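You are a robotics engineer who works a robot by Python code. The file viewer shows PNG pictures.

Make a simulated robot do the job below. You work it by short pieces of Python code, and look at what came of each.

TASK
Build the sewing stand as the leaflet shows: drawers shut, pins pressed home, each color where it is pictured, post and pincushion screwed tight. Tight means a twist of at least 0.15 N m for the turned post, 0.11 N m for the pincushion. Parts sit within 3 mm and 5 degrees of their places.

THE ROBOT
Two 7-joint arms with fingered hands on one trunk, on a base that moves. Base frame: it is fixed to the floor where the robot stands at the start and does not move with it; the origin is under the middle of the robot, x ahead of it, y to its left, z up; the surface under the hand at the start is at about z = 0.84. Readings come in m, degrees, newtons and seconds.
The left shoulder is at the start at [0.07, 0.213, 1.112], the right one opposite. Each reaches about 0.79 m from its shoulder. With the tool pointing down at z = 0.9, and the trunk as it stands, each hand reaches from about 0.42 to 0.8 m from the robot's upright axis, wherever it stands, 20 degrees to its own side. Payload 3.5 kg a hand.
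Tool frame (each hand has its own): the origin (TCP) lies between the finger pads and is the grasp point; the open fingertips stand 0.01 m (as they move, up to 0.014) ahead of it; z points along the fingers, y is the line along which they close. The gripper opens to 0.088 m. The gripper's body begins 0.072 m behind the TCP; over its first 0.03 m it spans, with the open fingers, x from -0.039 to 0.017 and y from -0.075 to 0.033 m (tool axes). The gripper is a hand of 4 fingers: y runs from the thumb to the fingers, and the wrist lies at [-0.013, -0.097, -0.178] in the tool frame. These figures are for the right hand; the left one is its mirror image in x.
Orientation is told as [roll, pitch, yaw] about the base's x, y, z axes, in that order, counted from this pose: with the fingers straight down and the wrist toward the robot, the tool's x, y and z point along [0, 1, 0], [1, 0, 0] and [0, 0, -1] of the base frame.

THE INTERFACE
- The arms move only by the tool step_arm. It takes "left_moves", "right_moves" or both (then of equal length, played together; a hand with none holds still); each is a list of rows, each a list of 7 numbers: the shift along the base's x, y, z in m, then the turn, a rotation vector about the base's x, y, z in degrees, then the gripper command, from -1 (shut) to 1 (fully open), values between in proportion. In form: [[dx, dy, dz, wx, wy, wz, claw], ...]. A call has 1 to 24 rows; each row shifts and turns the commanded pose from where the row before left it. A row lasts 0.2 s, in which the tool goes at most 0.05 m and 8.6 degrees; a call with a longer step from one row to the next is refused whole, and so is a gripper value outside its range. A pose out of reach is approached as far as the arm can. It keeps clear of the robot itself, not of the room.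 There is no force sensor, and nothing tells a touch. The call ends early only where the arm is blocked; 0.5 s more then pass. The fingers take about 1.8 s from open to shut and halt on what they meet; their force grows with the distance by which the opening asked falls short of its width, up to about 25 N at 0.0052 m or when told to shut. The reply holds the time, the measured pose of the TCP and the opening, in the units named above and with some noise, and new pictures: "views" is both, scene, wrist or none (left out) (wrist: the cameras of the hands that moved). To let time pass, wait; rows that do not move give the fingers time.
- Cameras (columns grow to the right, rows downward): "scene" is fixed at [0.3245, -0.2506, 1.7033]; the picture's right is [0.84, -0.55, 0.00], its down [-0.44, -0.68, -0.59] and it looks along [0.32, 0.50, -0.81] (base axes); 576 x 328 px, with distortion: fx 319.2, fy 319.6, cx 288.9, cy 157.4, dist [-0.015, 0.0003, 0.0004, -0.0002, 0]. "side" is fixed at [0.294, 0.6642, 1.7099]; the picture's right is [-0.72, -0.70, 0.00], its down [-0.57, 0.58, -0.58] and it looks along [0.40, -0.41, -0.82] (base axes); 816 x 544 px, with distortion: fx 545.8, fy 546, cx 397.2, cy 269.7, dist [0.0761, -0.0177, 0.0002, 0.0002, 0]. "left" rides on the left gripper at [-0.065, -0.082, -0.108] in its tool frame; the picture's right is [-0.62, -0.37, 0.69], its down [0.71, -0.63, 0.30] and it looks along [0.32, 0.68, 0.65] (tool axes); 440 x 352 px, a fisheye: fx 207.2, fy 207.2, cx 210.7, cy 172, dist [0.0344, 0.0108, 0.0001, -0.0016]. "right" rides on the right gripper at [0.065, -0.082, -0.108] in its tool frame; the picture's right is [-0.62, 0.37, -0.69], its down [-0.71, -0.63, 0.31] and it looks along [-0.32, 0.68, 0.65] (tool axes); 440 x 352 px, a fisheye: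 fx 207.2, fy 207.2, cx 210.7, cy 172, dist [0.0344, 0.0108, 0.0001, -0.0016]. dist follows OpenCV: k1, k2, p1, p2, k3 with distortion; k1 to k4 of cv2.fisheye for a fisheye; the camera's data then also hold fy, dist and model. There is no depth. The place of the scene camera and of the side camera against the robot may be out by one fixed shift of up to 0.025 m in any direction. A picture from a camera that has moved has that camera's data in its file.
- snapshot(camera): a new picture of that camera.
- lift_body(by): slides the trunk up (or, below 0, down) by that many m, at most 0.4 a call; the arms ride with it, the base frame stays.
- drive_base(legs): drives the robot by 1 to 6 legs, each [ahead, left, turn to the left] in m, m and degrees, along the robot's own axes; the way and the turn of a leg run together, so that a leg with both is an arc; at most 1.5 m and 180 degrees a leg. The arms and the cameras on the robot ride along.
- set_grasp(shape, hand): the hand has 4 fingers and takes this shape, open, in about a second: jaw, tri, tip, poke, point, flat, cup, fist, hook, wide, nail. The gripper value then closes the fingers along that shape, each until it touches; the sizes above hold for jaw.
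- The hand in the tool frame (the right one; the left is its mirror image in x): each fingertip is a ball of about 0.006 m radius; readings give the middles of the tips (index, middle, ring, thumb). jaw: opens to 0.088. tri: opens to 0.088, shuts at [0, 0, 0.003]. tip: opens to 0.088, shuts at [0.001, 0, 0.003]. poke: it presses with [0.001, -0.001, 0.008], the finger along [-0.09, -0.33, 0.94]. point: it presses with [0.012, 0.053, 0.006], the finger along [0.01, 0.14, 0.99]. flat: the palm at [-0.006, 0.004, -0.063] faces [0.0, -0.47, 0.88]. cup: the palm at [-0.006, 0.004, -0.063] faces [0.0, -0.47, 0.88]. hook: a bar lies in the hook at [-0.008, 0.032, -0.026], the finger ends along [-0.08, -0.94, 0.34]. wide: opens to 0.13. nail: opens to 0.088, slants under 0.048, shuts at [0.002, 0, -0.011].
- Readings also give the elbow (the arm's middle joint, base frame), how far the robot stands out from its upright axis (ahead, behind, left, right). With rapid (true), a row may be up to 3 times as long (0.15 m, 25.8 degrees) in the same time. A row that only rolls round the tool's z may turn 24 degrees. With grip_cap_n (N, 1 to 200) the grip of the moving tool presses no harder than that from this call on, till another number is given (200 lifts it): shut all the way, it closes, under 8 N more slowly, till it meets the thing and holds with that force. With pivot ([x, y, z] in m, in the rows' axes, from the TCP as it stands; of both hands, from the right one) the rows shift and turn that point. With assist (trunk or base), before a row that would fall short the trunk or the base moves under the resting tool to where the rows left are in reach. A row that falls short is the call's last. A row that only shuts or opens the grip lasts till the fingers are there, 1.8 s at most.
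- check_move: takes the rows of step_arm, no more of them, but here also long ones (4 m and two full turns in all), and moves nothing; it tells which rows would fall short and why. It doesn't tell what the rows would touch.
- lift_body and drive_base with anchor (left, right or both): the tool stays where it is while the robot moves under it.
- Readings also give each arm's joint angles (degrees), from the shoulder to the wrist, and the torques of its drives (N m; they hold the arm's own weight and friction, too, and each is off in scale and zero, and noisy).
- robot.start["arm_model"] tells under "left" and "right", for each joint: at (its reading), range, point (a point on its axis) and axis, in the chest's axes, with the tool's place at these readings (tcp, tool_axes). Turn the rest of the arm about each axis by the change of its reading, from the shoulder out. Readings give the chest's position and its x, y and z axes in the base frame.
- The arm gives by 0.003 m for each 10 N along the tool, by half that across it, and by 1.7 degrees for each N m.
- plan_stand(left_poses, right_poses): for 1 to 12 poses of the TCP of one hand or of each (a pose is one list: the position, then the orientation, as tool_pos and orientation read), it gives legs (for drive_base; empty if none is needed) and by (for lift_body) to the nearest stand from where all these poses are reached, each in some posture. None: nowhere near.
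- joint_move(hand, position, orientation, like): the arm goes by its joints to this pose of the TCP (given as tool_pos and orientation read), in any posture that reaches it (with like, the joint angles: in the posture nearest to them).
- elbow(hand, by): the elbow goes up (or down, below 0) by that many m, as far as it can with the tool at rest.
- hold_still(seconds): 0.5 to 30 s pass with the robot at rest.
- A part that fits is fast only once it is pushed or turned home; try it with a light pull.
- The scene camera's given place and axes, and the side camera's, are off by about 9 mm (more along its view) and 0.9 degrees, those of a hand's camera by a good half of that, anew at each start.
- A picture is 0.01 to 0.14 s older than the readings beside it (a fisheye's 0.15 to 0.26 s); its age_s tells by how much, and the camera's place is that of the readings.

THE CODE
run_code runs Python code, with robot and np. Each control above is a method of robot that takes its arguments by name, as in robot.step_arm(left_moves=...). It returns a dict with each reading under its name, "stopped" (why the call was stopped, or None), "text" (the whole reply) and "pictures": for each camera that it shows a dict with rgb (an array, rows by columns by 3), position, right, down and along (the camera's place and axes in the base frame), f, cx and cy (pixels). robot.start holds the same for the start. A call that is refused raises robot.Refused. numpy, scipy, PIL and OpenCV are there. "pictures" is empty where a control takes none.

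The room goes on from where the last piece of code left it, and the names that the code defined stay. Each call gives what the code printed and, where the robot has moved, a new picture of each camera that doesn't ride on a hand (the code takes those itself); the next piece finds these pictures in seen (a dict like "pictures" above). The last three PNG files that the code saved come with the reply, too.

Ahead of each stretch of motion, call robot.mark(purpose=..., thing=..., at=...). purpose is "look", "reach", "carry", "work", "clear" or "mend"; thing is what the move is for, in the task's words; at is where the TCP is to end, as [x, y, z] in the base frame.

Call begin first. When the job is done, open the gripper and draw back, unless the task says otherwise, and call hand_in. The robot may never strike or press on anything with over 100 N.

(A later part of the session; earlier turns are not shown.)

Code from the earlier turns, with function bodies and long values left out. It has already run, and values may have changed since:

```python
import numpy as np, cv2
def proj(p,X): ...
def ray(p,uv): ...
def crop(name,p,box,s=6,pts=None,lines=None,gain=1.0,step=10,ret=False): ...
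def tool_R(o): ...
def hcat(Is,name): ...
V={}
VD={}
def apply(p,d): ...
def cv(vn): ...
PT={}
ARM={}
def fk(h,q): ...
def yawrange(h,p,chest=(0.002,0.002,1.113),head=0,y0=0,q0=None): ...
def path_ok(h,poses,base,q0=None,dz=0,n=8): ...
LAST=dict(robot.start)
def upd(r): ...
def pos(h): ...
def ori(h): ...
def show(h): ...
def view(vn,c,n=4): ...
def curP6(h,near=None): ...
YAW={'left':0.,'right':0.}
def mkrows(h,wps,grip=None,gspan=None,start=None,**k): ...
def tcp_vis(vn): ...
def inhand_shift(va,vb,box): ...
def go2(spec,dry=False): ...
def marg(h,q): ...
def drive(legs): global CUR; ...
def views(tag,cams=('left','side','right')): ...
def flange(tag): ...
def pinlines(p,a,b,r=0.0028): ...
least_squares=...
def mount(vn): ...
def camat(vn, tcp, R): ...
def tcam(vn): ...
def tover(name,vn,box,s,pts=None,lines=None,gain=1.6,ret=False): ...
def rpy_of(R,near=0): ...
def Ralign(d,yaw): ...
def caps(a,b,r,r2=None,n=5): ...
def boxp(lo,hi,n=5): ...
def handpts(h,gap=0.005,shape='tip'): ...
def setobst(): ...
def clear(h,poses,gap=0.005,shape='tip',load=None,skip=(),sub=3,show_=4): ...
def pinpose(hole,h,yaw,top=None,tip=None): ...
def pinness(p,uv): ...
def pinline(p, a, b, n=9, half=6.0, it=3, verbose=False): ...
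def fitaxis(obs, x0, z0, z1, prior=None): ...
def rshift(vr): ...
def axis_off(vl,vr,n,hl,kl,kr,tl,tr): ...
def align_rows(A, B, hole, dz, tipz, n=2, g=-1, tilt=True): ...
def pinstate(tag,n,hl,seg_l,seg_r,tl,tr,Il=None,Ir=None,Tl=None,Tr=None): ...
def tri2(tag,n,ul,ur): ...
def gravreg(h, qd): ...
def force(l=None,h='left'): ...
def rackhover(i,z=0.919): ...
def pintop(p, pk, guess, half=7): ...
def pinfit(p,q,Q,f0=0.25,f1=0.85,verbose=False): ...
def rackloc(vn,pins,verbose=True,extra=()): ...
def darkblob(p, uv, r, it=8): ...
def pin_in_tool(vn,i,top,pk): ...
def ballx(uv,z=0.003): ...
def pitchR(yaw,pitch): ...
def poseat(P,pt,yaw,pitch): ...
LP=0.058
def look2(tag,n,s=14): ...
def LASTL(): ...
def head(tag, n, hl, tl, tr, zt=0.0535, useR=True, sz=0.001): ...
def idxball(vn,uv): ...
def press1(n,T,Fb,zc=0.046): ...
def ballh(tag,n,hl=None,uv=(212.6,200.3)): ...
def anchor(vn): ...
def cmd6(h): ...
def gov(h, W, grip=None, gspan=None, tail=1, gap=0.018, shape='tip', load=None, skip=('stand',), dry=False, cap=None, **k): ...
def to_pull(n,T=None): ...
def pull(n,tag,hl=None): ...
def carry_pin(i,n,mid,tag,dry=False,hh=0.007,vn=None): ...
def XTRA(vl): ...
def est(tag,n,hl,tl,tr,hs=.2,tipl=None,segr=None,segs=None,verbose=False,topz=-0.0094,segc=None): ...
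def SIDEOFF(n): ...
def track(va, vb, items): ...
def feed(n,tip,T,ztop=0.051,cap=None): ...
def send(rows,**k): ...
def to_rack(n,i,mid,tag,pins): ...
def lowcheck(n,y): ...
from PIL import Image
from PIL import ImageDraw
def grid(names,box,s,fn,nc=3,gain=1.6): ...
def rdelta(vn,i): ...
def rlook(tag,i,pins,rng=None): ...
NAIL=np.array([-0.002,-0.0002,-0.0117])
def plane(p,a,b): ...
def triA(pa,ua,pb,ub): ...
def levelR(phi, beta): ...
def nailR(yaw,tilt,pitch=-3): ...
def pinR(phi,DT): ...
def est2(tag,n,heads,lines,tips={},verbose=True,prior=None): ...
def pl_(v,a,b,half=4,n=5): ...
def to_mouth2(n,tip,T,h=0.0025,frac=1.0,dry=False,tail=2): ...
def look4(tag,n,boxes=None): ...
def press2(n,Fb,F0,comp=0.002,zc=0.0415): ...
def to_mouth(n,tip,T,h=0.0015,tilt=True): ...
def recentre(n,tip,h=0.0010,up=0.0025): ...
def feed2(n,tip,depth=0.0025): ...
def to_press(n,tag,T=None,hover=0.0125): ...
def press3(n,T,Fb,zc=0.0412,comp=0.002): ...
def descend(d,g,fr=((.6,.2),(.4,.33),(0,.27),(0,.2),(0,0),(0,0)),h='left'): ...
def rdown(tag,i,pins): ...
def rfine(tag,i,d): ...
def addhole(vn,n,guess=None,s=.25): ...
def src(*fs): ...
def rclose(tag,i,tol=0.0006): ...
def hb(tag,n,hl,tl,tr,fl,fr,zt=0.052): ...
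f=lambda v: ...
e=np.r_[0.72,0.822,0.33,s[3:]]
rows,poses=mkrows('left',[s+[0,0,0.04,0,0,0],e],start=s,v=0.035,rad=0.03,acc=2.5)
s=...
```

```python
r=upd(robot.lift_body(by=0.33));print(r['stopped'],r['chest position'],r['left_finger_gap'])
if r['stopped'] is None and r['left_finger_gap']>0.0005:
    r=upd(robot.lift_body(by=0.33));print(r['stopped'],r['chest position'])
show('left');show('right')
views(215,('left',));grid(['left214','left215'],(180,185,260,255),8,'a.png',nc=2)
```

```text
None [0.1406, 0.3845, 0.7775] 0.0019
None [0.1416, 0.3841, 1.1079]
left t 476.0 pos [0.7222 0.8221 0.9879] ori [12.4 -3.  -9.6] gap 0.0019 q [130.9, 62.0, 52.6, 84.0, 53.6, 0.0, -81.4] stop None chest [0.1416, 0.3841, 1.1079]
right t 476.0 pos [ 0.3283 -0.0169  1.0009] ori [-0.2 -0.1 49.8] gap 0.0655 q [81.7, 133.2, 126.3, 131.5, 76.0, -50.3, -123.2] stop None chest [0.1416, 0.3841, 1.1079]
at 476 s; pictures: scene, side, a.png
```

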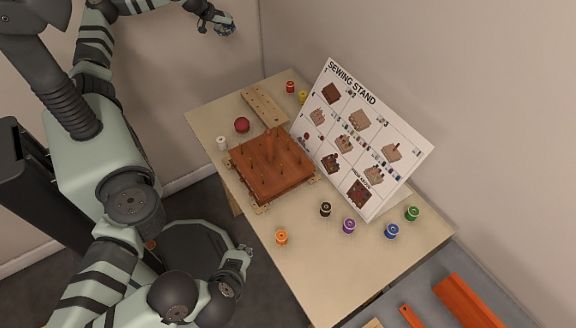

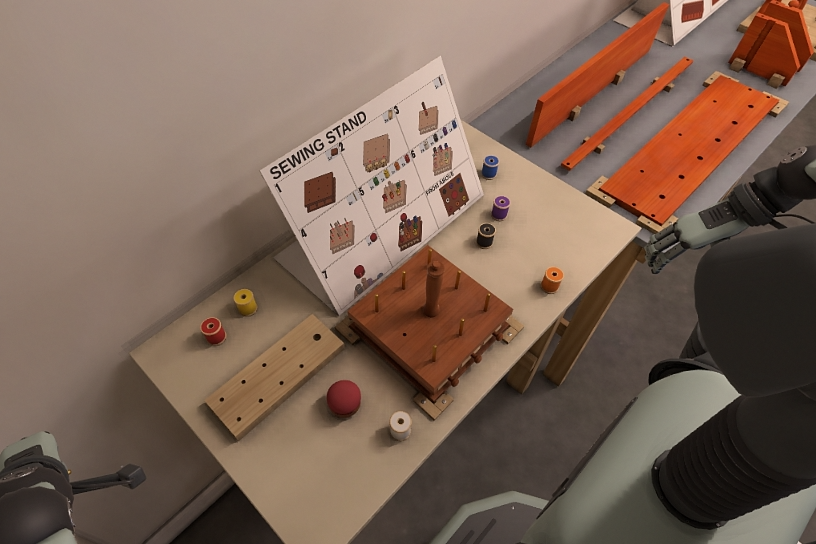

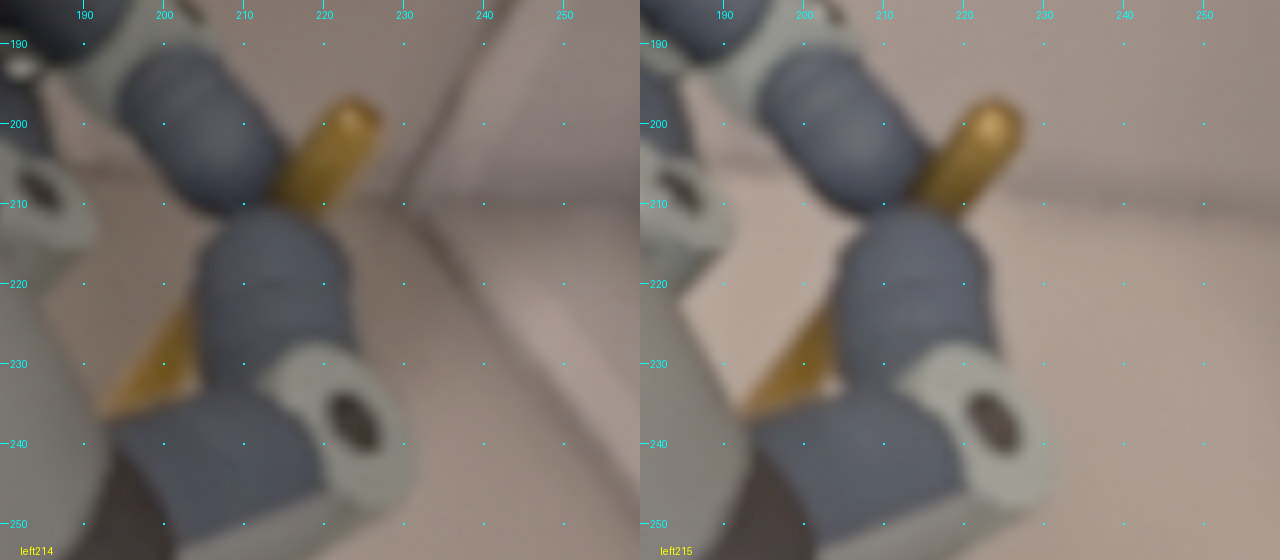

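```python
qL=LAST['left_joint angles'];qR=LAST['right_joint angles']
def ext(h,q):
    x,R,ps,axs=fk(h,np.radians(q));return np.linalg.norm(ps[5]-ps[1]).round(3)
for base in[(0.14,0.20),(0.14,0.18)]:
    print('BASE',base)
    n='Hml';R=pinR(-88,np.array([0.99,-0.05,0.12]));o=rpy_of(R,0);e=np.r_[PT[n]+[0,0,0.047]-R@NAIL,o]
    s=np.r_[pos('left')+[base[0]-0.1416,base[1]-0.384,0],ori('left')]
    print(e.round(3),path_ok('left',[s,np.r_[0.62,0.42,1.01,o],e],base,q0=qL))
    r=np.r_[pos('right')+[base[0]-0.1416,base[1]-0.384,0],ori('right')]
    print('R',path_ok('right',[r,[0.47,-0.12,1.01,50],[0.587,0.166,1.0,25]],base,q0=qR))
    ch=(base[0]+.002,base[1]+.002,1.11)
    for h,k,z,y0 in[('right','Sgreen',0.872,10),('right','Sblue',0.872,10),('right','Spurple',0.872,20),('right','Sblack',0.872,20),('right','Sorange',0.872,70),('right','Hmr',0.96,20),('right','Hfm',0.96,30),('right','Hbl',0.96,30),('right','Hbm',0.96,30),('right','Hbr',0.96,30),('left','Syellow',0.872,0),('left','Sred',0.872,0),('left','Swhite',0.872,-70),('left','Hfr',0.96,-30),('left','Hfl',0.96,-60),('left','Hml',0.96,-45),('left','Hc',1.05,-45)]:
        q0=np.radians([120,50,55,100,40,5,-50]) if h=='left' else np.radians([120,50,-55,100,-40,5,50])
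        yr=yawrange(h,np.r_[PT[k][:2],z],chest=ch,y0=y0,q0=q0);print(h,k,yr)
print(np.degrees(ARM['right']['at']).round(),np.degrees(ARM['right']['lo']).round(),np.degrees(ARM['right']['hi']).round())
```

```text
BASE (0.14, 0.2)
[  0.586   0.329   0.944 -83.081  -2.866   2.127] [(np.float64(0.0), [130, 62, 53, 84, 52, 0, -81]), (np.float64(0.0), [98, 85, 59, 114, -13, -23, -17]), (np.float64(0.0), [86, 73, 52, 123, -30, -6, -29])]
R [(np.float64(0.0), [79, 135, 125, 132, 73, -50, -123]), (np.float64(0.1), [78, 98, 135, 130, 76, -31, -94]), (np.float64(0.1), [118, 28, 87, 121, 73, 8, -20])]
right Sgreen ([-70, 40], array([105.,   5., -31.,  44., -38., -16.,  12.]))
right Sblue ([-120, 90], array([118.,  -2., -36.,  82., -41.,   2.,  -1.]))
right Spurple ([-240, 230], array([130., -11., -30., 110., -44.,  13., -18.]))
right Sblack ([-120, 220], array([136., -19., -17., 118., -33.,  18., -10.]))
right Sorange ([60, 190], array([135., -10., -32., 138., -66.,  -0., -84.]))
right Hmr ([-50, 220], array([161., -18.,  26., 121.,   1.,   2.,  13.]))
right Hfm ([-20, 210], array([163., -16.,  45., 124.,  11.,   3.,  14.]))
right Hbl ([0, 130], array([139., -21.,  39.,  86.,  17., -12.,  -1.]))
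right Hbm ([-20, 150], array([148., -20.,  25.,  98.,  -1.,  -8.,   3.]))
right Hbr ([-40, 180], array([151., -18.,  14., 106., -12.,  -3.,  -1.]))
left Syellow ([-40, 60], array([101.,  24.,  51.,  47.,  37., -11., -53.]))
left Sred ([-30, 70], array([101.,  30.,  50.,  44.,  34., -16., -59.]))
left Swhite ([-180, -40], array([ 131.,   83.,   45.,  130.,   50.,  -15., -110.]))
left Hfr ([-210, 60], array([132.,  20.,  71., 135.,  56.,  12.,  -4.]))
left Hfl ([-200, -40], array([134.,  60.,  58., 135.,  44.,  -9., -70.]))
left Hml ([-215, 215], array([130.,  52.,  58., 125.,  44.,  -3., -60.]))
left Hc ([-245, 75], array([137.,  40.,  69., 119.,  50., -13., -46.]))
BASE (0.14, 0.18)
[  0.586   0.329   0.944 -83.081  -2.866   2.127] [(np.float64(0.0), [130, 62, 53, 84, 52, 0, -81]), (np.float64(0.0), [99, 87, 59, 111, -13, -27, -17]), (np.float64(0.0), [87, 76, 51, 121, -29, -10, -28])]
R [(np.float64(0.0), [79, 135, 125, 132, 73, -50, -123]), (np.float64(0.1), [82, 95, 133, 133, 76, -29, -88]), (np.float64(0.1), [119, 24, 85, 119, 72, 8, -18])]
right Sgreen ([-70, 40], array([106.,   2., -31.,  47., -37., -14.,  13.]))
right Sblue ([-120, 90], array([119.,  -5., -35.,  84., -40.,   3.,   0.]))
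right Spurple ([-240, 230], array([131., -14., -28., 111., -42.,  14., -16.]))
right Sblack ([-110, 230], array([138., -20., -12., 118., -28.,  17.,  -7.]))
right Sorange ([60, 190], array([136., -12., -28., 138., -64.,   2., -81.]))
right Hmr ([-40, 210], array([160., -18.,  30., 119.,   5.,   1.,  15.]))
right Hfm ([-10, 190], array([162., -18.,  47., 121.,  13.,   2.,  15.]))
right Hbl ([10, 120], array([136., -21.,  44.,  81.,  24., -13.,  -5.]))
right Hbm ([-10, 140], array([146., -20.,  29.,  95.,   4.,  -9.,   2.]))
right Hbr ([-40, 170], array([150., -19.,  17., 104.,  -9.,  -5.,   0.]))
left Syellow ([-30, 60], array([101.,  25.,  51.,  45.,  36., -13., -55.]))
left Sred ([-20, 70], array([100.,  31.,  49.,  40.,  33., -20., -61.]))
left Swhite ([-180, -40], array([ 132.,   86.,   45.,  128.,   54.,  -18., -114.]))
left Hfr ([-210, 80], array([132.,  24.,  69., 137.,  56.,  12.,  -7.]))
left Hfl ([-200, -40], array([136.,  64.,  57., 135.,  46., -12., -74.]))
left Hml ([-205, 215], array([131.,  56.,  57., 125.,  45.,  -5., -63.]))
left Hc ([-245, 85], array([138.,  43.,  67., 119.,  50., -14., -49.]))
[160.   3.  62.  93.  62. -31.  -1.] [ -66.  -23. -147.    2.  -84. -115. -172.] [170. 147. 147. 144.  84. 115. 172.]
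at 476 s; pictures: none, as the robot has not moved
```

```python
robot.mark(purpose='carry',thing='pin',at=[0.586,0.329,0.944])
drive([[0.0,-0.183,0]]);print(LAST['left_elbow'],LAST['right_elbow'],LAST['stands out'])
views(216,('left',));view('side216','side',8);view('scene216','scene',8)
t=pos('left');R=tool_R(ori('left'));hd=t+R@np.array([-0.0129,-0.003,-0.0105]);tp=hd+R@np.array([0.985,0,0.17])*LP
ims=[]
for k,s_ in(('side216',10),('scene216',20)):
    uv=proj(cv(k),[hd,tp]);u=uv.mean(0).astype(int);w=600//s_//2;ims.append(crop('a.png',V[k],(u[0]-w,u[1]-w,u[0]+w,u[1]+w),s_,gain=1.6,pts=uv,ret=True))
hcat(ims,'a.png');crop('b.png',V['left216'],(180,185,260,255),10,gain=1.6)
```

```text
[0.1382, 0.2025, -0.1] None
left t 478.2 pos [0.72   0.644  0.9902] ori [12.1 -2.9 -9.5] gap 0.0019 q [131.0, 61.9, 52.6, 83.8, 53.8, -0.3, -81.3] stop None chest [0.1401, 0.206, 1.1084]
right t 478.2 pos [ 0.3289 -0.196   0.9995] ori [-0.2  0.  50. ] gap 0.0655 q [81.6, 133.2, 126.4, 131.4, 76.1, -50.3, -123.1] stop None chest [0.1401, 0.206, 1.1084]
[0.3431, 0.6684, 1.2008] [0.0272, -0.2383, 1.1535] [0.618, 0.265, 0.532, 0.535]
at 478 s; pictures: scene, side, a.png, b.png
```

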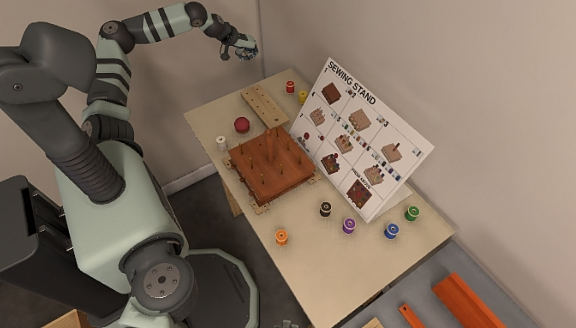

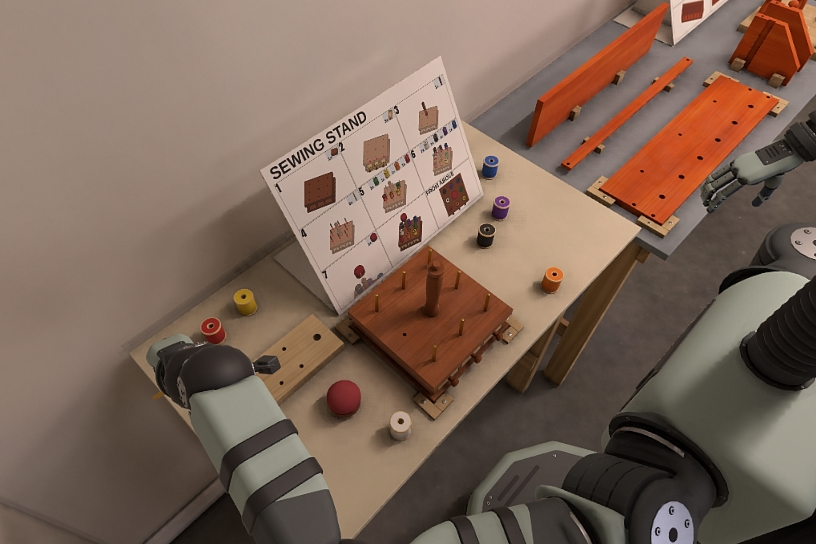

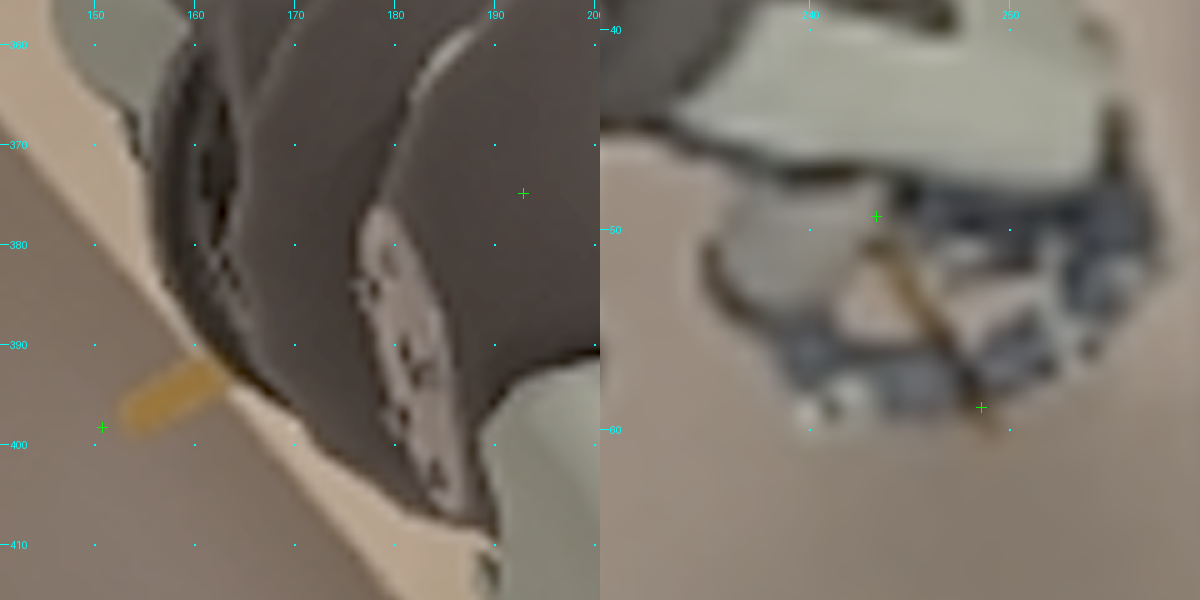

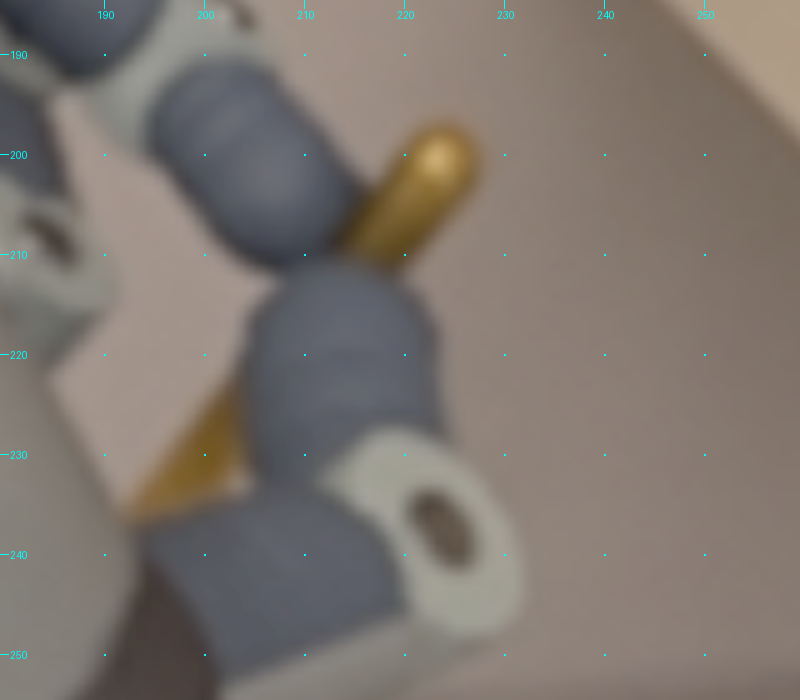

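```python
n='Hml';DT=np.array([0.988,0.0,0.155]);DT/=np.linalg.norm(DT);HD=np.array([-0.0135,-0.002,-0.0105])
R=pinR(-88,DT);o=rpy_of(R,0);e=np.r_[PT[n]+[0,0,LP+0.016]-R@HD,o];print(e.round(4),R.round(2))
s=curP6('left')
WL=[np.r_[0.65,0.53,1.02,s[3:]+(o-s[3:])*0.6],np.r_[0.59,0.41,1.0,o],e]
load=np.array(caps(HD,HD+DT*LP,0.003))
kL=dict(rad=[0.05,0.03],v=0.035,w=6.5)
rows,poses=mkrows('left',WL,**kL);clear('left',poses,gap=0.005,load=load,skip=(),show_=6)
clear('left',[e,e-[0,0,0.022,0,0,0]],gap=0.005,skip=(),show_=6)
r=curP6('right');WR=[np.r_[0.47,-0.10,1.01,0,0,45],np.r_[0.587,0.166,1.003,0,0,25]];kR=dict(rad=0.06,v=0.035)
rows,poses=mkrows('right',WR,**kR);clear('right',poses,gap=0.065,shape='jaw',skip=(),show_=5)
go2({'left':(WL,kL),'right':(WR,kR)},dry=True)
```

```text
[  0.5878   0.3317   0.9598 -81.084    0.       2.    ] [[-0.01  1.    0.03]
 [ 0.15  0.03 -0.99]
 [-0.99 -0.   -0.15]]
clear [('stand', 13, 19.0, [0.044, -0.002, -0.002]), ('Pbl', 24, 19.0, [0.008, 0.037, -0.01]), ('Pfl', 31, 19.0, [0.0, -0.025, -0.03]), ('post', 35, 19.0, [0.0, -0.008, 0.002]), ('cushion', 42, 19.0, [0.013, -0.06, -0.125]), ('Swhite', 42, 19.0, [0.013, -0.06, -0.125])]
clear [('stand', 6, 1.0, [0.033, -0.012, -0.01]), ('Swhite', 21, 1.0, [0.013, -0.06, -0.125]), ('cushion', 23, 1.0, [0.013, -0.06, -0.125]), ('Pbl', 24, 0.7, [0.0, 0.037, -0.01]), ('Pfl', 29, 0.7, [0.0, -0.025, -0.03]), ('post', 35, 0.0, [0.0, -0.008, 0.002])]
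clear [('Pbr', 53, 16.0, [0.005, 0.038, 0.003]), ('Pmr', 54, 16.0, [0.005, 0.038, 0.003]), ('post', 71, 16.0, [0.005, 0.045, -0.027]), ('Pfr', 73, 16.0, [-0.0, -0.038, 0.002]), ('stud', 79, 16.0, [0.005, 0.044, -0.033])]
19 every row is in reach
left fingertips at the last pose, as now bent (base frame): [[0.592, 0.341, 0.964], [0.582, 0.376, 0.96], [0.58, 0.384, 0.947], [0.578, 0.342, 0.963]]
right fingertips at the last pose, as now bent (base frame): [[0.62, 0.187, 1.0], [0.626, 0.174, 1.0], [0.632, 0.161, 1.003], [0.55, 0.149, 1.001]]
at 478 s; pictures: scene, side
```

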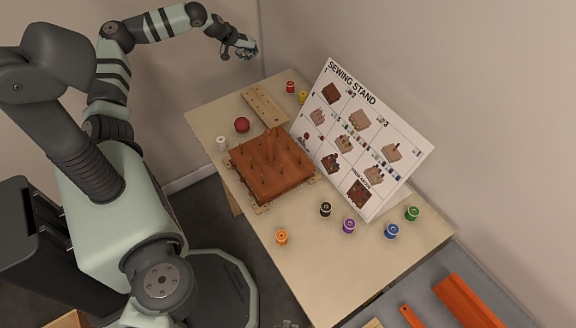

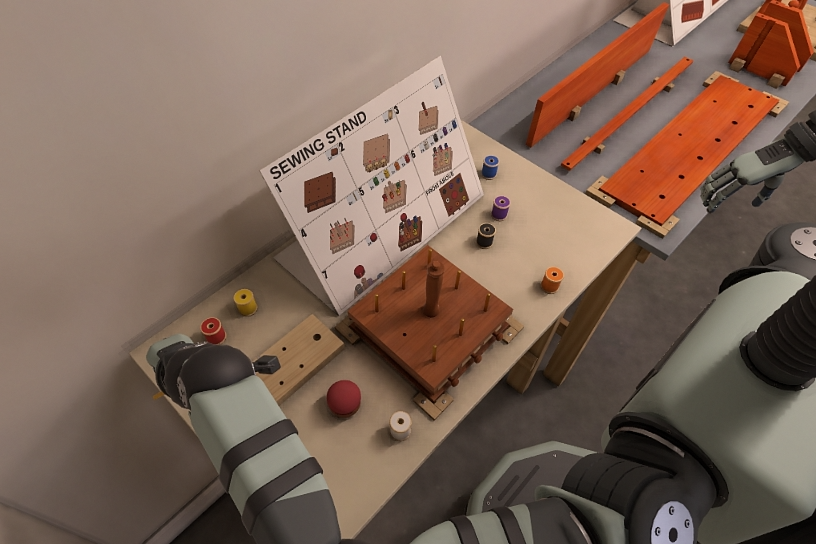

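```python
robot.mark(purpose='carry',thing='pin',at=[round(float(v),3) for v in e[:3]])
rowsL,pL=mkrows('left',WL,**kL);rowsR,pR=mkrows('right',WR,**kR)
send({'left':rowsL+[[0,0,0,0,0,0,-1]]*2,'right':rowsR});YAW['left']=pL[-1][5];YAW['right']=pR[-1][5];show('left');show('right')
views(217,('left','right'));view('side217','side',8);view('scene217','scene',8)
HN=['Hml','Hfl','Hfm','Hfr','Hmr','Hbl','Hbm','Hbr']
crop('a.png',V['right217'],(30,10,250,200),5,gain=1.6,pts=proj(cv('right217'),[PT[k] for k in HN]))
crop('b.png',V['left217'],(60,110,330,340),4,gain=1.6,pts=proj(cv('left217'),[PT[k] for k in HN]))
```

```text
left t 483.2 pos [0.5881 0.331  0.9609] ori [-81.3  -0.1   1.9] gap 0.0019 q [100.2, 75.5, 44.6, 126.4, -22.9, -3.3, -24.0] stop None chest [0.1422, 0.2059, 1.1088]
right t 483.2 pos [0.5881 0.1679 1.0046] ori [-0.1  0.  25. ] gap 0.0655 q [121.5, 28.6, 85.1, 120.7, 71.0, 5.7, -20.1] stop None chest [0.1422, 0.2059, 1.1088]
at 483 s; pictures: scene, side, a.png, b.png
```

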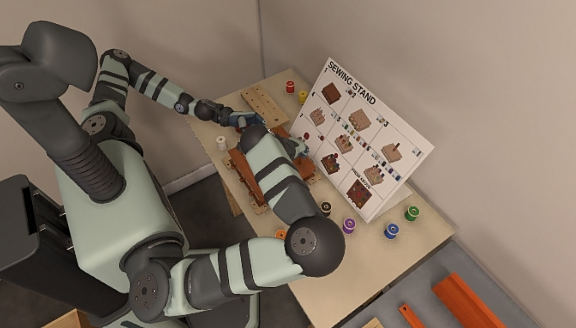

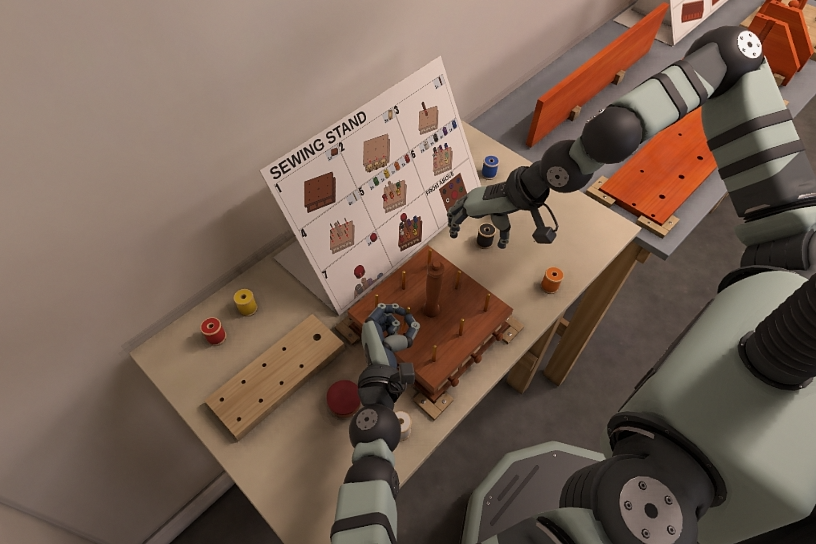

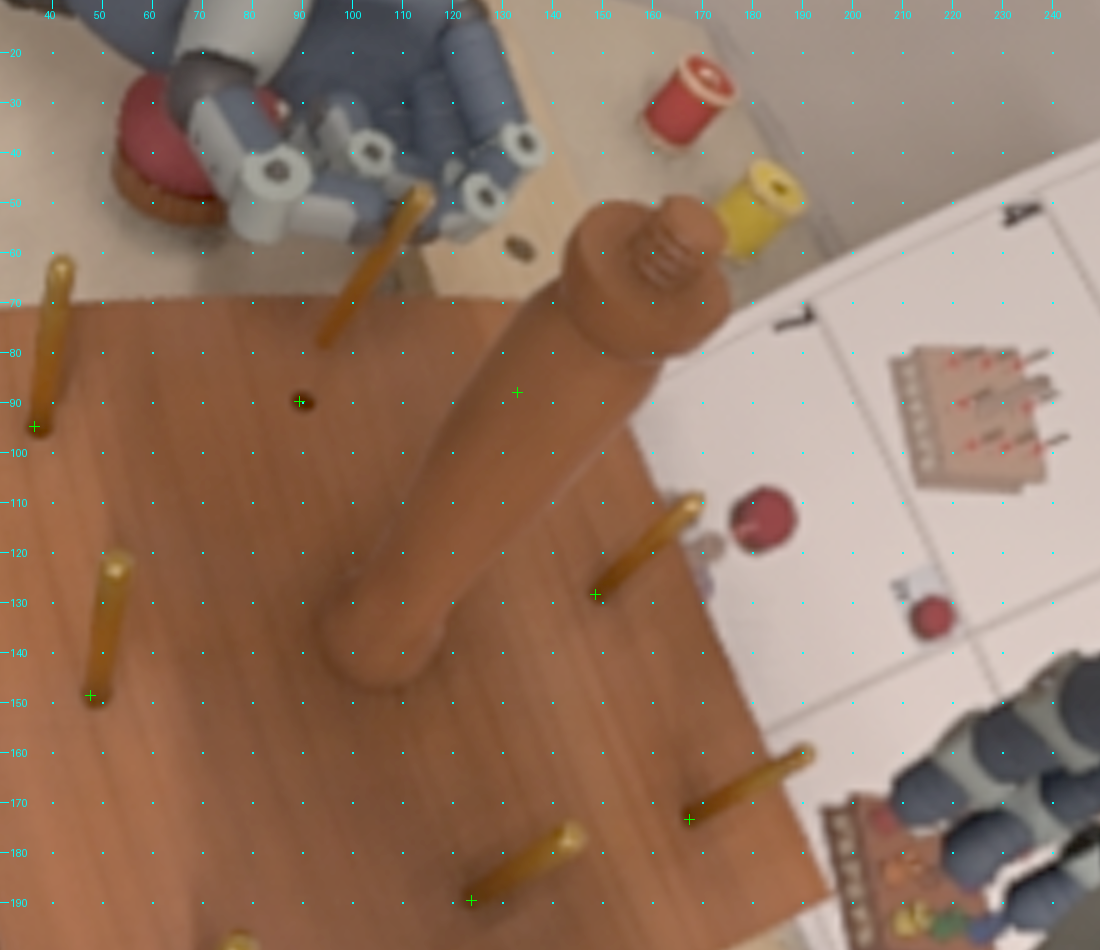

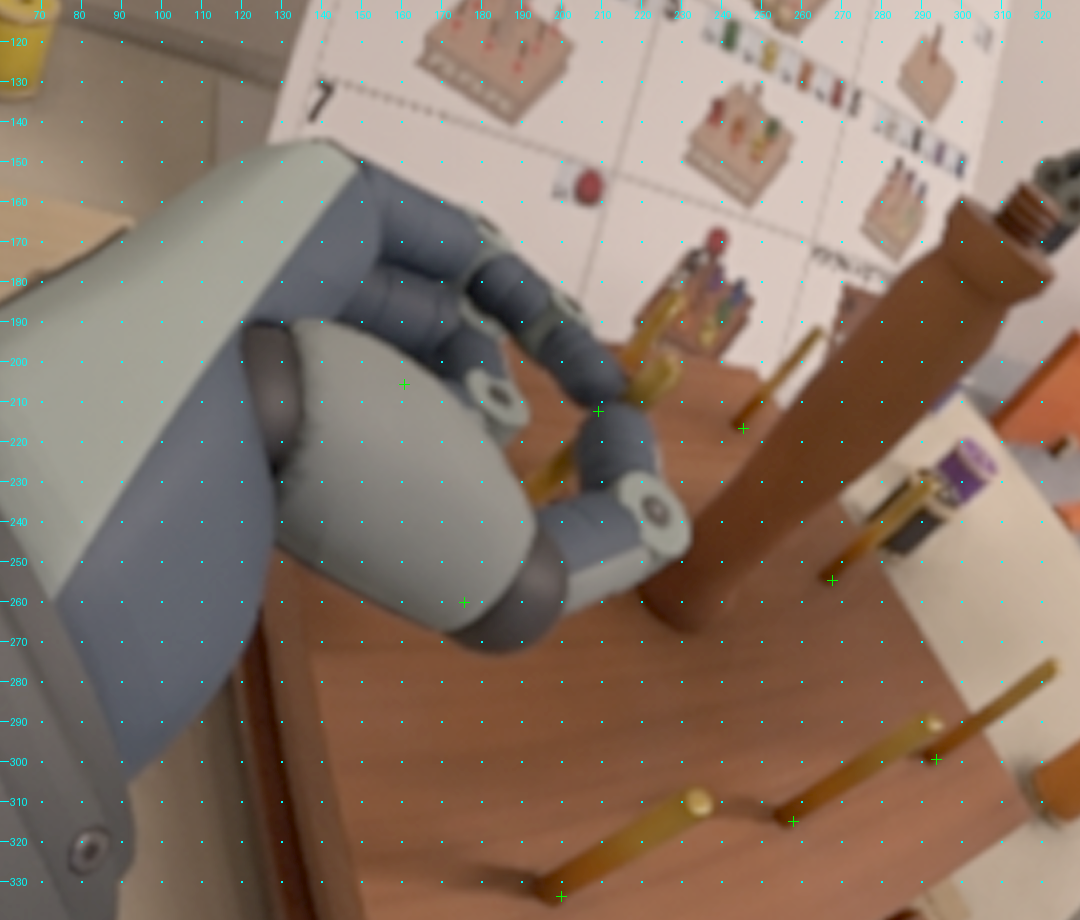

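```python
def feet(vn,names,fn,w=7,s=20,p=None):
    p=cv(vn) if p is None else p;ims=[]
    for k in names:
        u=proj(p,PT[k])[0];c=u.round().astype(int);im=crop(fn,V[vn],(c[0]-w,c[1]-w,c[0]+w,c[1]+w),s,gain=1.7,pts=[u],step=5,ret=True)
        ImageDraw.Draw(im).text((5,im.height-12),k+' %.1f %.1f'%tuple(u),fill=(255,255,0));ims.append(im)
    nc=4;O=Image.new('RGB',(nc*ims[0].width,((len(ims)-1)//nc+1)*ims[0].height))
    for i,im in enumerate(ims): O.paste(im,((i%nc)*im.width,(i//nc)*im.height))
    O.save(fn)
feet('right217',['Hml','Hfl','Hfm','Hfr','Hmr','Hbm','Hbr'],'a.png')
feet('left217',['Hfl','Hfm','Hfr','Hmr','Hbr'],'b.png')
hcat([crop('c.png',V['right217'],(84,42,122,96),16,gain=1.7,ret=True),crop('c.png',V['side217'],(388,296,426,350),16,gain=1.7,ret=True)],'c.png')
```

```text
at 483 s; pictures: a.png, b.png, c.png
```

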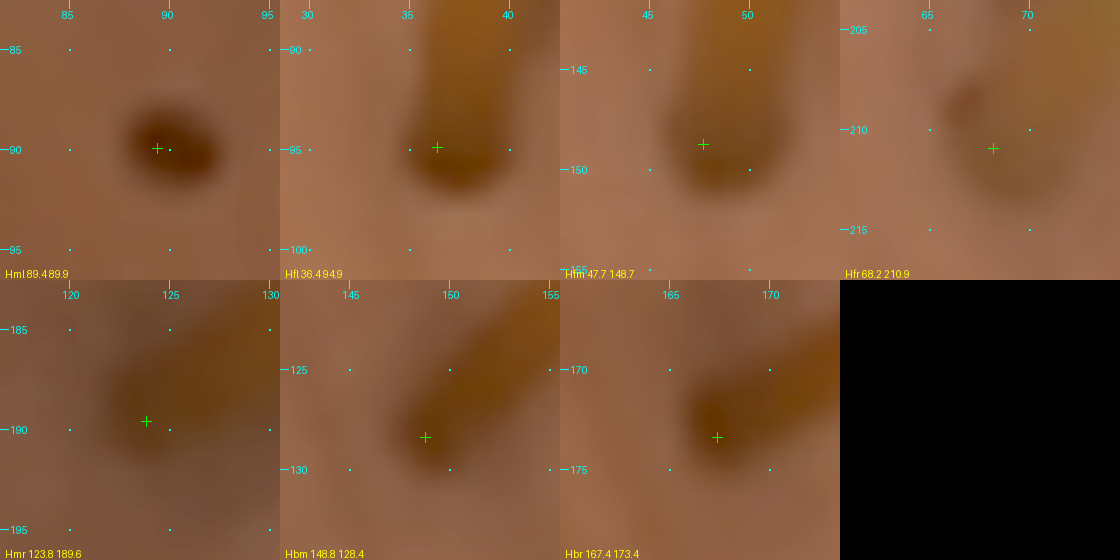

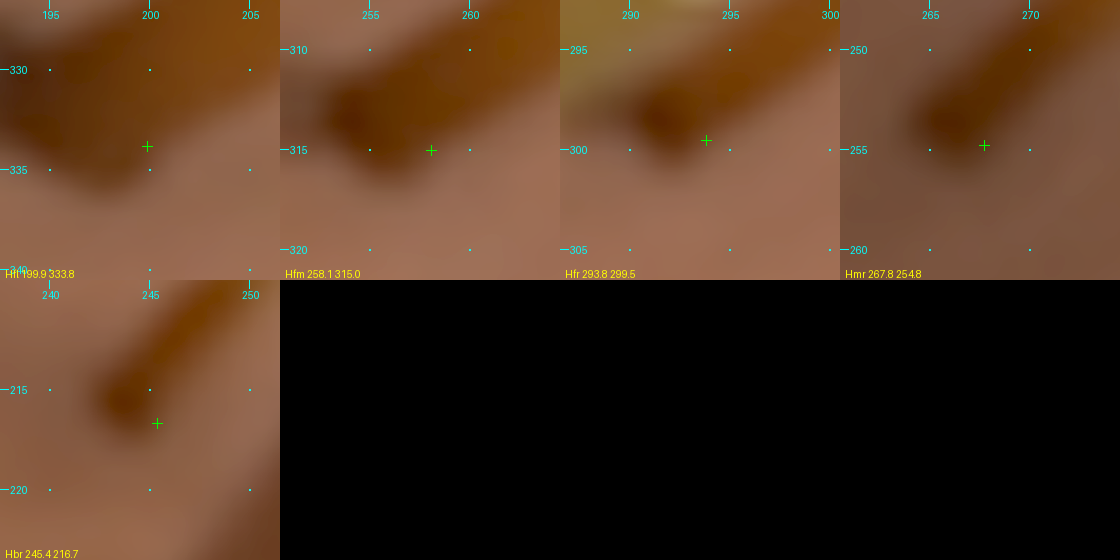

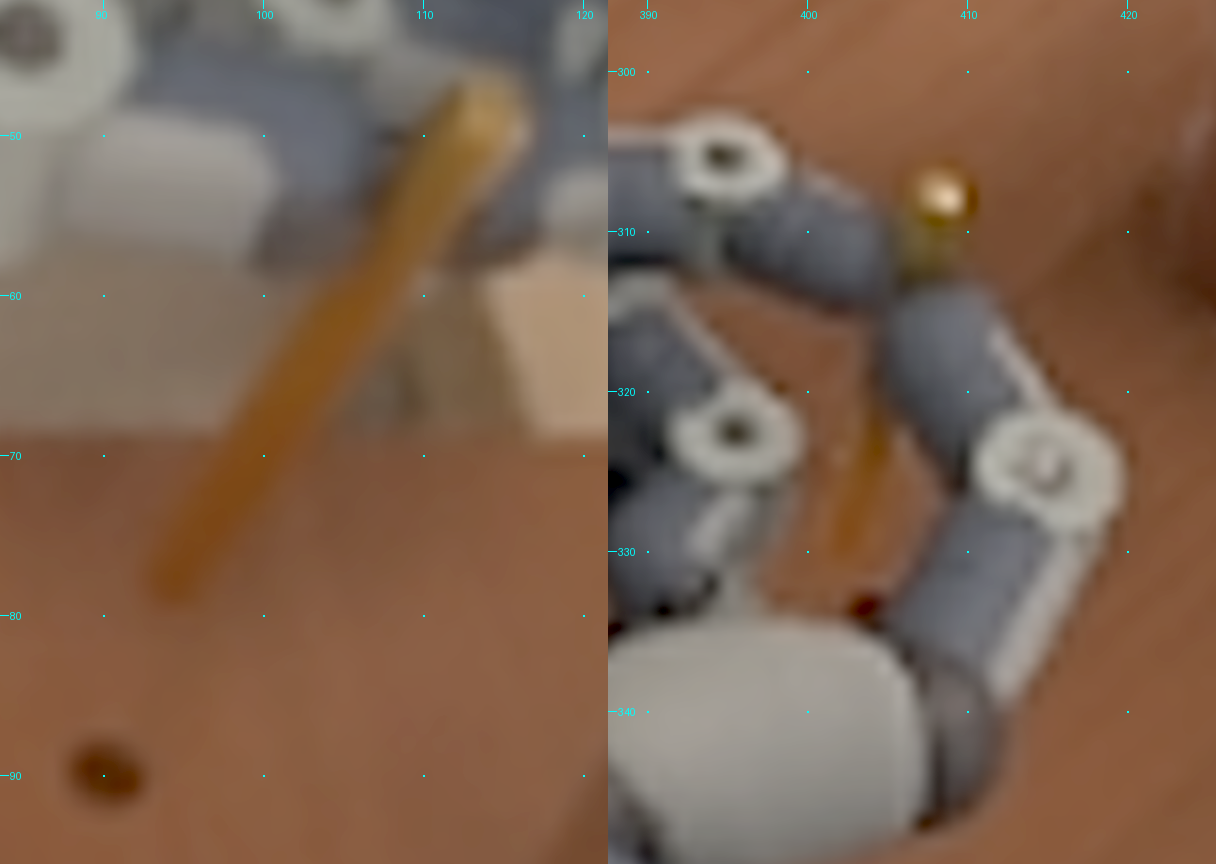

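```python
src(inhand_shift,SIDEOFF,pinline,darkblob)
def locp(vn,obs,verbose=True,sp=0.004,sr=0.004):
    # camera pose from given landmarks
    VD.pop(vn,None);base=cv(vn)
    f=lambda d:np.r_[np.concatenate([(proj(apply(base,d),X)[0]-uv)/s for X,uv,s in obs]),d[:3]/sp,d[3:]/sr]
    s=least_squares(f,np.zeros(6),x_scale=.001,loss='soft_l1',f_scale=2);VD[vn]=s.x
    if verbose: print(vn,(s.x[:3]*1000).round(1),np.degrees(s.x[3:]).round(2),'res',[(proj(cv(vn),X)[0]-uv).round(1).tolist() for X,uv,_ in obs],'vis-read',((tcp_vis(vn)-V[vn]['tcp'])*1000).round(1) if 'tcp' in V[vn] else '')
    return cv(vn)
A_=lambda *a:np.array(a,float)
hr=darkblob(cv('right217'),A_(90.2,89.9),4.5);hs=darkblob(cv('side216'),A_(404,334),3.5);print(hr,hs)
RO=[(PT['Hml'],hr,.1)]+[(PT[k],A_(*u),.4) for k,u in dict(Hfl=(37.4,95.3),Hfm=(48.7,148.7),Hfr=(68.6,210.6),Hmr=(124.2,189.2),Hbm=(149.1,128.2),Hbr=(167.3,172.9)).items()]
locp('right217',RO)
LO={k:A_(*u) for k,u in dict(Hfl=(196.6,332.7),Hfm=(255.2,313.9),Hfr=(291.8,299.0),Hmr=(266.1,253.9),Hbr=(243.8,215.6)).items()}
locp('left217',[(PT[k],u,.4) for k,u in LO.items()])
crop('a.png',V['left217'],(185,190,235,242),18,gain=1.7)
```

```text
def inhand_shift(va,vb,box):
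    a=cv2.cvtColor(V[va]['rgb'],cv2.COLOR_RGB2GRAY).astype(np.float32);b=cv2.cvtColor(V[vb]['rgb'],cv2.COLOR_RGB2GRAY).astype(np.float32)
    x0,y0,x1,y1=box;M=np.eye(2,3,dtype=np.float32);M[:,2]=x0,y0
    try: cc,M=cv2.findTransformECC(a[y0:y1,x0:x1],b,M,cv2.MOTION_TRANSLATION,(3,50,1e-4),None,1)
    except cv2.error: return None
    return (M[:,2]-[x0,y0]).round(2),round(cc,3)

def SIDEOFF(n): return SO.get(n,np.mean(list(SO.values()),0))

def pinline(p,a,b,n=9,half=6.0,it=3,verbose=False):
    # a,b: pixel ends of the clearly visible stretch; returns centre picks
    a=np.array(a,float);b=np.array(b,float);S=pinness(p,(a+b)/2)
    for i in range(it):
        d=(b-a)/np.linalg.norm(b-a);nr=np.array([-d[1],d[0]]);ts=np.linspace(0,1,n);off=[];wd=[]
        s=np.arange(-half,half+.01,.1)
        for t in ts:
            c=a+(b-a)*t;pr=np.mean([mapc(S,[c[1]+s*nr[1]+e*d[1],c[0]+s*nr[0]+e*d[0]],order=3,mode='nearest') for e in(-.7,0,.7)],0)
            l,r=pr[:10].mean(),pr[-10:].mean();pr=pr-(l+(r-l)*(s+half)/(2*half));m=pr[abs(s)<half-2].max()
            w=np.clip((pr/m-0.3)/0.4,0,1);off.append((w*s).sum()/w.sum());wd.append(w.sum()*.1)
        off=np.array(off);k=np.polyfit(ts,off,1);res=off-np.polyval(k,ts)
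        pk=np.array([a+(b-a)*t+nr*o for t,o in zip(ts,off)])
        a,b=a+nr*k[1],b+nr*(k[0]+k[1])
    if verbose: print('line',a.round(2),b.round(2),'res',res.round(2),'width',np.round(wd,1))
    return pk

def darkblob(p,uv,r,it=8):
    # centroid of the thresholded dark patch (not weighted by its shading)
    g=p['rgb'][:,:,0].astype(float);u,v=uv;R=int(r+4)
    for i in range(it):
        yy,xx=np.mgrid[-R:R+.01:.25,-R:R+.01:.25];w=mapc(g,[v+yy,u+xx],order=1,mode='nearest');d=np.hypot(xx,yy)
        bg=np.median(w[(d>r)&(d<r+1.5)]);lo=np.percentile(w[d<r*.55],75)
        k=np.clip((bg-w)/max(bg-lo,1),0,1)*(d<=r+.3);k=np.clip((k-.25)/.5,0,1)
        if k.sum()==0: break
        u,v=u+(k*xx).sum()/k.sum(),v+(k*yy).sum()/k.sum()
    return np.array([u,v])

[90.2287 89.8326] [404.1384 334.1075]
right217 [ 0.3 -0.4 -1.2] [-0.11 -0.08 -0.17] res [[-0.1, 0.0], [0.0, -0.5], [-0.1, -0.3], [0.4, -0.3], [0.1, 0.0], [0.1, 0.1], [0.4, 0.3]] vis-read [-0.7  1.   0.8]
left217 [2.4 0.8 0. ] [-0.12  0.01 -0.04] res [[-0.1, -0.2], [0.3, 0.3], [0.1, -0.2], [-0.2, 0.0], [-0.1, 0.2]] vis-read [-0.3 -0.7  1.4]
at 483 s; pictures: a.png
```

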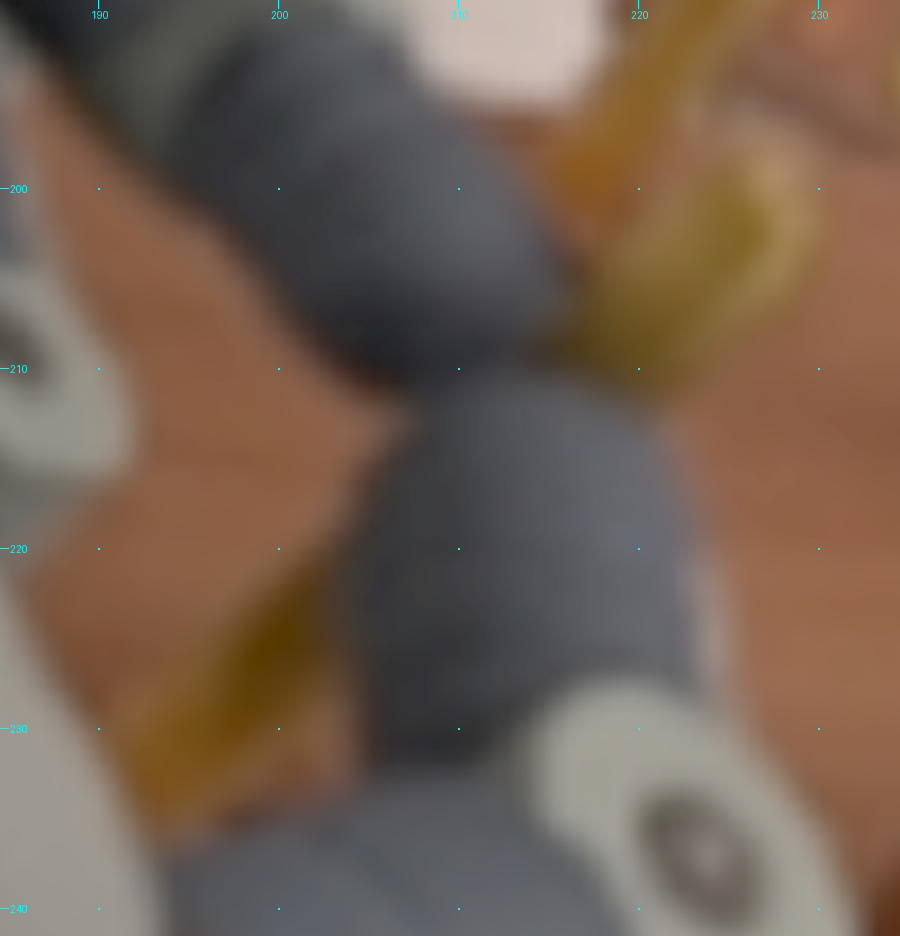

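```python
RB=[(35,105,65,160),(110,100,200,195),(150,10,200,65)]
def rsh2(vr,ref='right217'):
    a=[inhand_shift(ref,vr,b) for b in RB];return np.median([x[0] for x in a if x is not None and x[1]>0.9],0)
def lfeet(vn,ref='left217',names=('Hfl','Hfm','Hfr','Hmr','Hbr')):
    # feet tracked from the reference picture
    obs=[];VD.pop(vn,None);p=cv(vn);pr=V[ref];d0=VD[ref];VD.pop(ref);p0=cv(ref);VD[ref]=d0
    a=cv2.cvtColor(pr['rgb'],cv2.COLOR_RGB2GRAY).astype(np.float32);b=cv2.cvtColor(V[vn]['rgb'],cv2.COLOR_RGB2GRAY).astype(np.float32)
    for k in names:
        u=LO[k];g=proj(p,PT[k])[0]-proj(p0,PT[k])[0];x0,y0=(u-7).round().astype(int);M=np.eye(2,3,dtype=np.float32);M[:,2]=x0+g[0],y0+g[1]
        try: cc,M=cv2.findTransformECC(a[y0:y0+14,x0:x0+14],b,M,cv2.MOTION_TRANSLATION,(3,50,1e-4),None,1)
        except cv2.error: continue
        if cc>0.9: obs.append((PT[k],u+M[:,2]-[x0,y0],.4))
    return locp(vn,obs)
def est3(tag,heads,lines,tips={},n='Hml',verbose=True,sg=dict(l=.6,r=.25,s=.25)):
    hole=PT[n];vl='left%d'%tag;C=dict(l=cv(vl),r=cv('right217'),s=cv('side216'))
    off=dict(l=np.zeros(2),r=proj(C['r'],hole)[0]-hr-rsh2('right%d'%tag),s=proj(C['s'],hole)[0]-hs)
    def f(x):
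        T=x[:3];d=np.r_[x[3:],-1];d/=np.linalg.norm(d);r=[]
        for k,uv in heads.items(): r+=list((proj(C[k],T)[0]-uv-off[k])/(sg[k]*1.3))
        for k,uv in tips.items(): r+=list((proj(C[k],T+d*LP)[0]-uv-off[k])/(sg[k]*2.5))
        for k,pk in lines.items():
            nn=np.cross(T-C[k]['position'],d);nn/=np.linalg.norm(nn);r+=[(ray(C[k],np.array(uv)+off[k])@nn)*C[k]['f']/sg[k]*np.sqrt(2/len(pk)) for uv in pk]
        return np.array(r)
    s=least_squares(f,np.r_[hole+[0,0,0.064],0,0],x_scale=[.001]*3+[.01]*2,loss='soft_l1',f_scale=2);x=s.x;Cv=np.linalg.inv(s.jac.T@s.jac)
    T=x[:3];d=np.r_[x[3:],-1];d/=np.linalg.norm(d);tip=T+d*LP;J=np.c_[np.eye(3),np.array([[LP,0],[0,LP],[0,0]])]
    R=tool_R(V[vl]['ori']);t=tcp_vis(vl)
    print('top',((T-hole)*1000).round(1),'tip',((tip-hole)*1000).round(2),'sd',(np.sqrt(np.diag(J@Cv@J.T))*1000).round(2),'tilt',np.degrees(np.arccos(-d[2])).round(1),'head in tool',(R.T@(T-t)*1000).round(1),'dir',(R.T@d).round(3))
    if verbose: print('res',s.fun.round(1),'tip px',{k:(proj(C[k],tip)[0]-off[k]).round(1).tolist() for k in C})
    return T,tip
pr_=pinline(cv('right217'),(110.5,54.0),(95.8,75.2),half=5,verbose=True)
T,tip=est3(217,dict(l=A_(226.1,202.2),r=A_(114.0,48.8),s=A_(408.1,307.8)),dict(l=[(200.0,225.3),(193.5,231.7)],r=pr_,s=[(404.4,322.5),(402.4,329.0)]),dict(r=A_(94.3,77.4)))
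```

```text
line [110.09  53.72] [95.8 75.2] res [ 0.    0.16 -0.3   0.08  0.03  0.03  0.07 -0.1   0.03] width [5.5 4.8 3.7 4.5 4.6 4.7 4.8 4.7 4.4]
top [-0.6 -5.5 77.1] tip [ 0.58  4.27 19.89] sd [0.31 0.42 0.38] tilt 9.7 head in tool [-14.6  -2.8  -6.6] dir [ 1.     0.025 -0.016]
res [ 1.  -1.5 -0.5  0.5 -1.1  1.4  0.4 -0.5  1.1  0.5  0.4  0.5 -0.4  0.2 -0.  -0.1  0.  -0.3  0.  -1.1  0.2] tip px {'l': [177.9, 246.2], 'r': [94.6, 77.1], 's': [402.3, 329.6]}
at 483 s; pictures: none, as the robot has not moved
```

```python
print(LASTL());YAW['left']=2
for fr in(0.6,0.7,0.8): to_mouth2('Hml',tip,T,h=0.003,frac=fr,dry=True)
crop('a.png',V['side217'],(325,295,445,460),6,gain=1.6)
```

```text
left217
[  0.5877   0.3303   0.9466 -87.0424   0.8143   1.8642]
clear [('stand', 3, 1.0, [0.033, 0.037, -0.01]), ('Swhite', 8, 1.0, [0.013, -0.06, -0.125]), ('cushion', 13, 1.0, [0.039, 0.009, -0.11]), ('Pbl', 24, 0.0, [0.0, 0.037, -0.01])]
[  0.5878   0.331    0.9467 -87.9996   0.9662   1.8493]
clear [('stand', 3, 1.0, [0.033, 0.037, -0.01]), ('Swhite', 6, 1.0, [0.013, -0.069, -0.138]), ('cushion', 12, 1.0, [0.039, 0.009, -0.11]), ('Pbl', 23, 0.0, [0.0, 0.037, -0.01])]
[  0.5879   0.3317   0.9469 -88.9569   1.1177   1.8319]
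clear [('stand', 3, 1.0, [0.033, 0.037, -0.01]), ('Swhite', 4, 1.0, [0.013, -0.069, -0.138]), ('cushion', 10, 1.0, [0.039, 0.009, -0.11]), ('Pbl', 23, 0.0, [0.0, 0.037, -0.01])]
at 483 s; pictures: a.png
```

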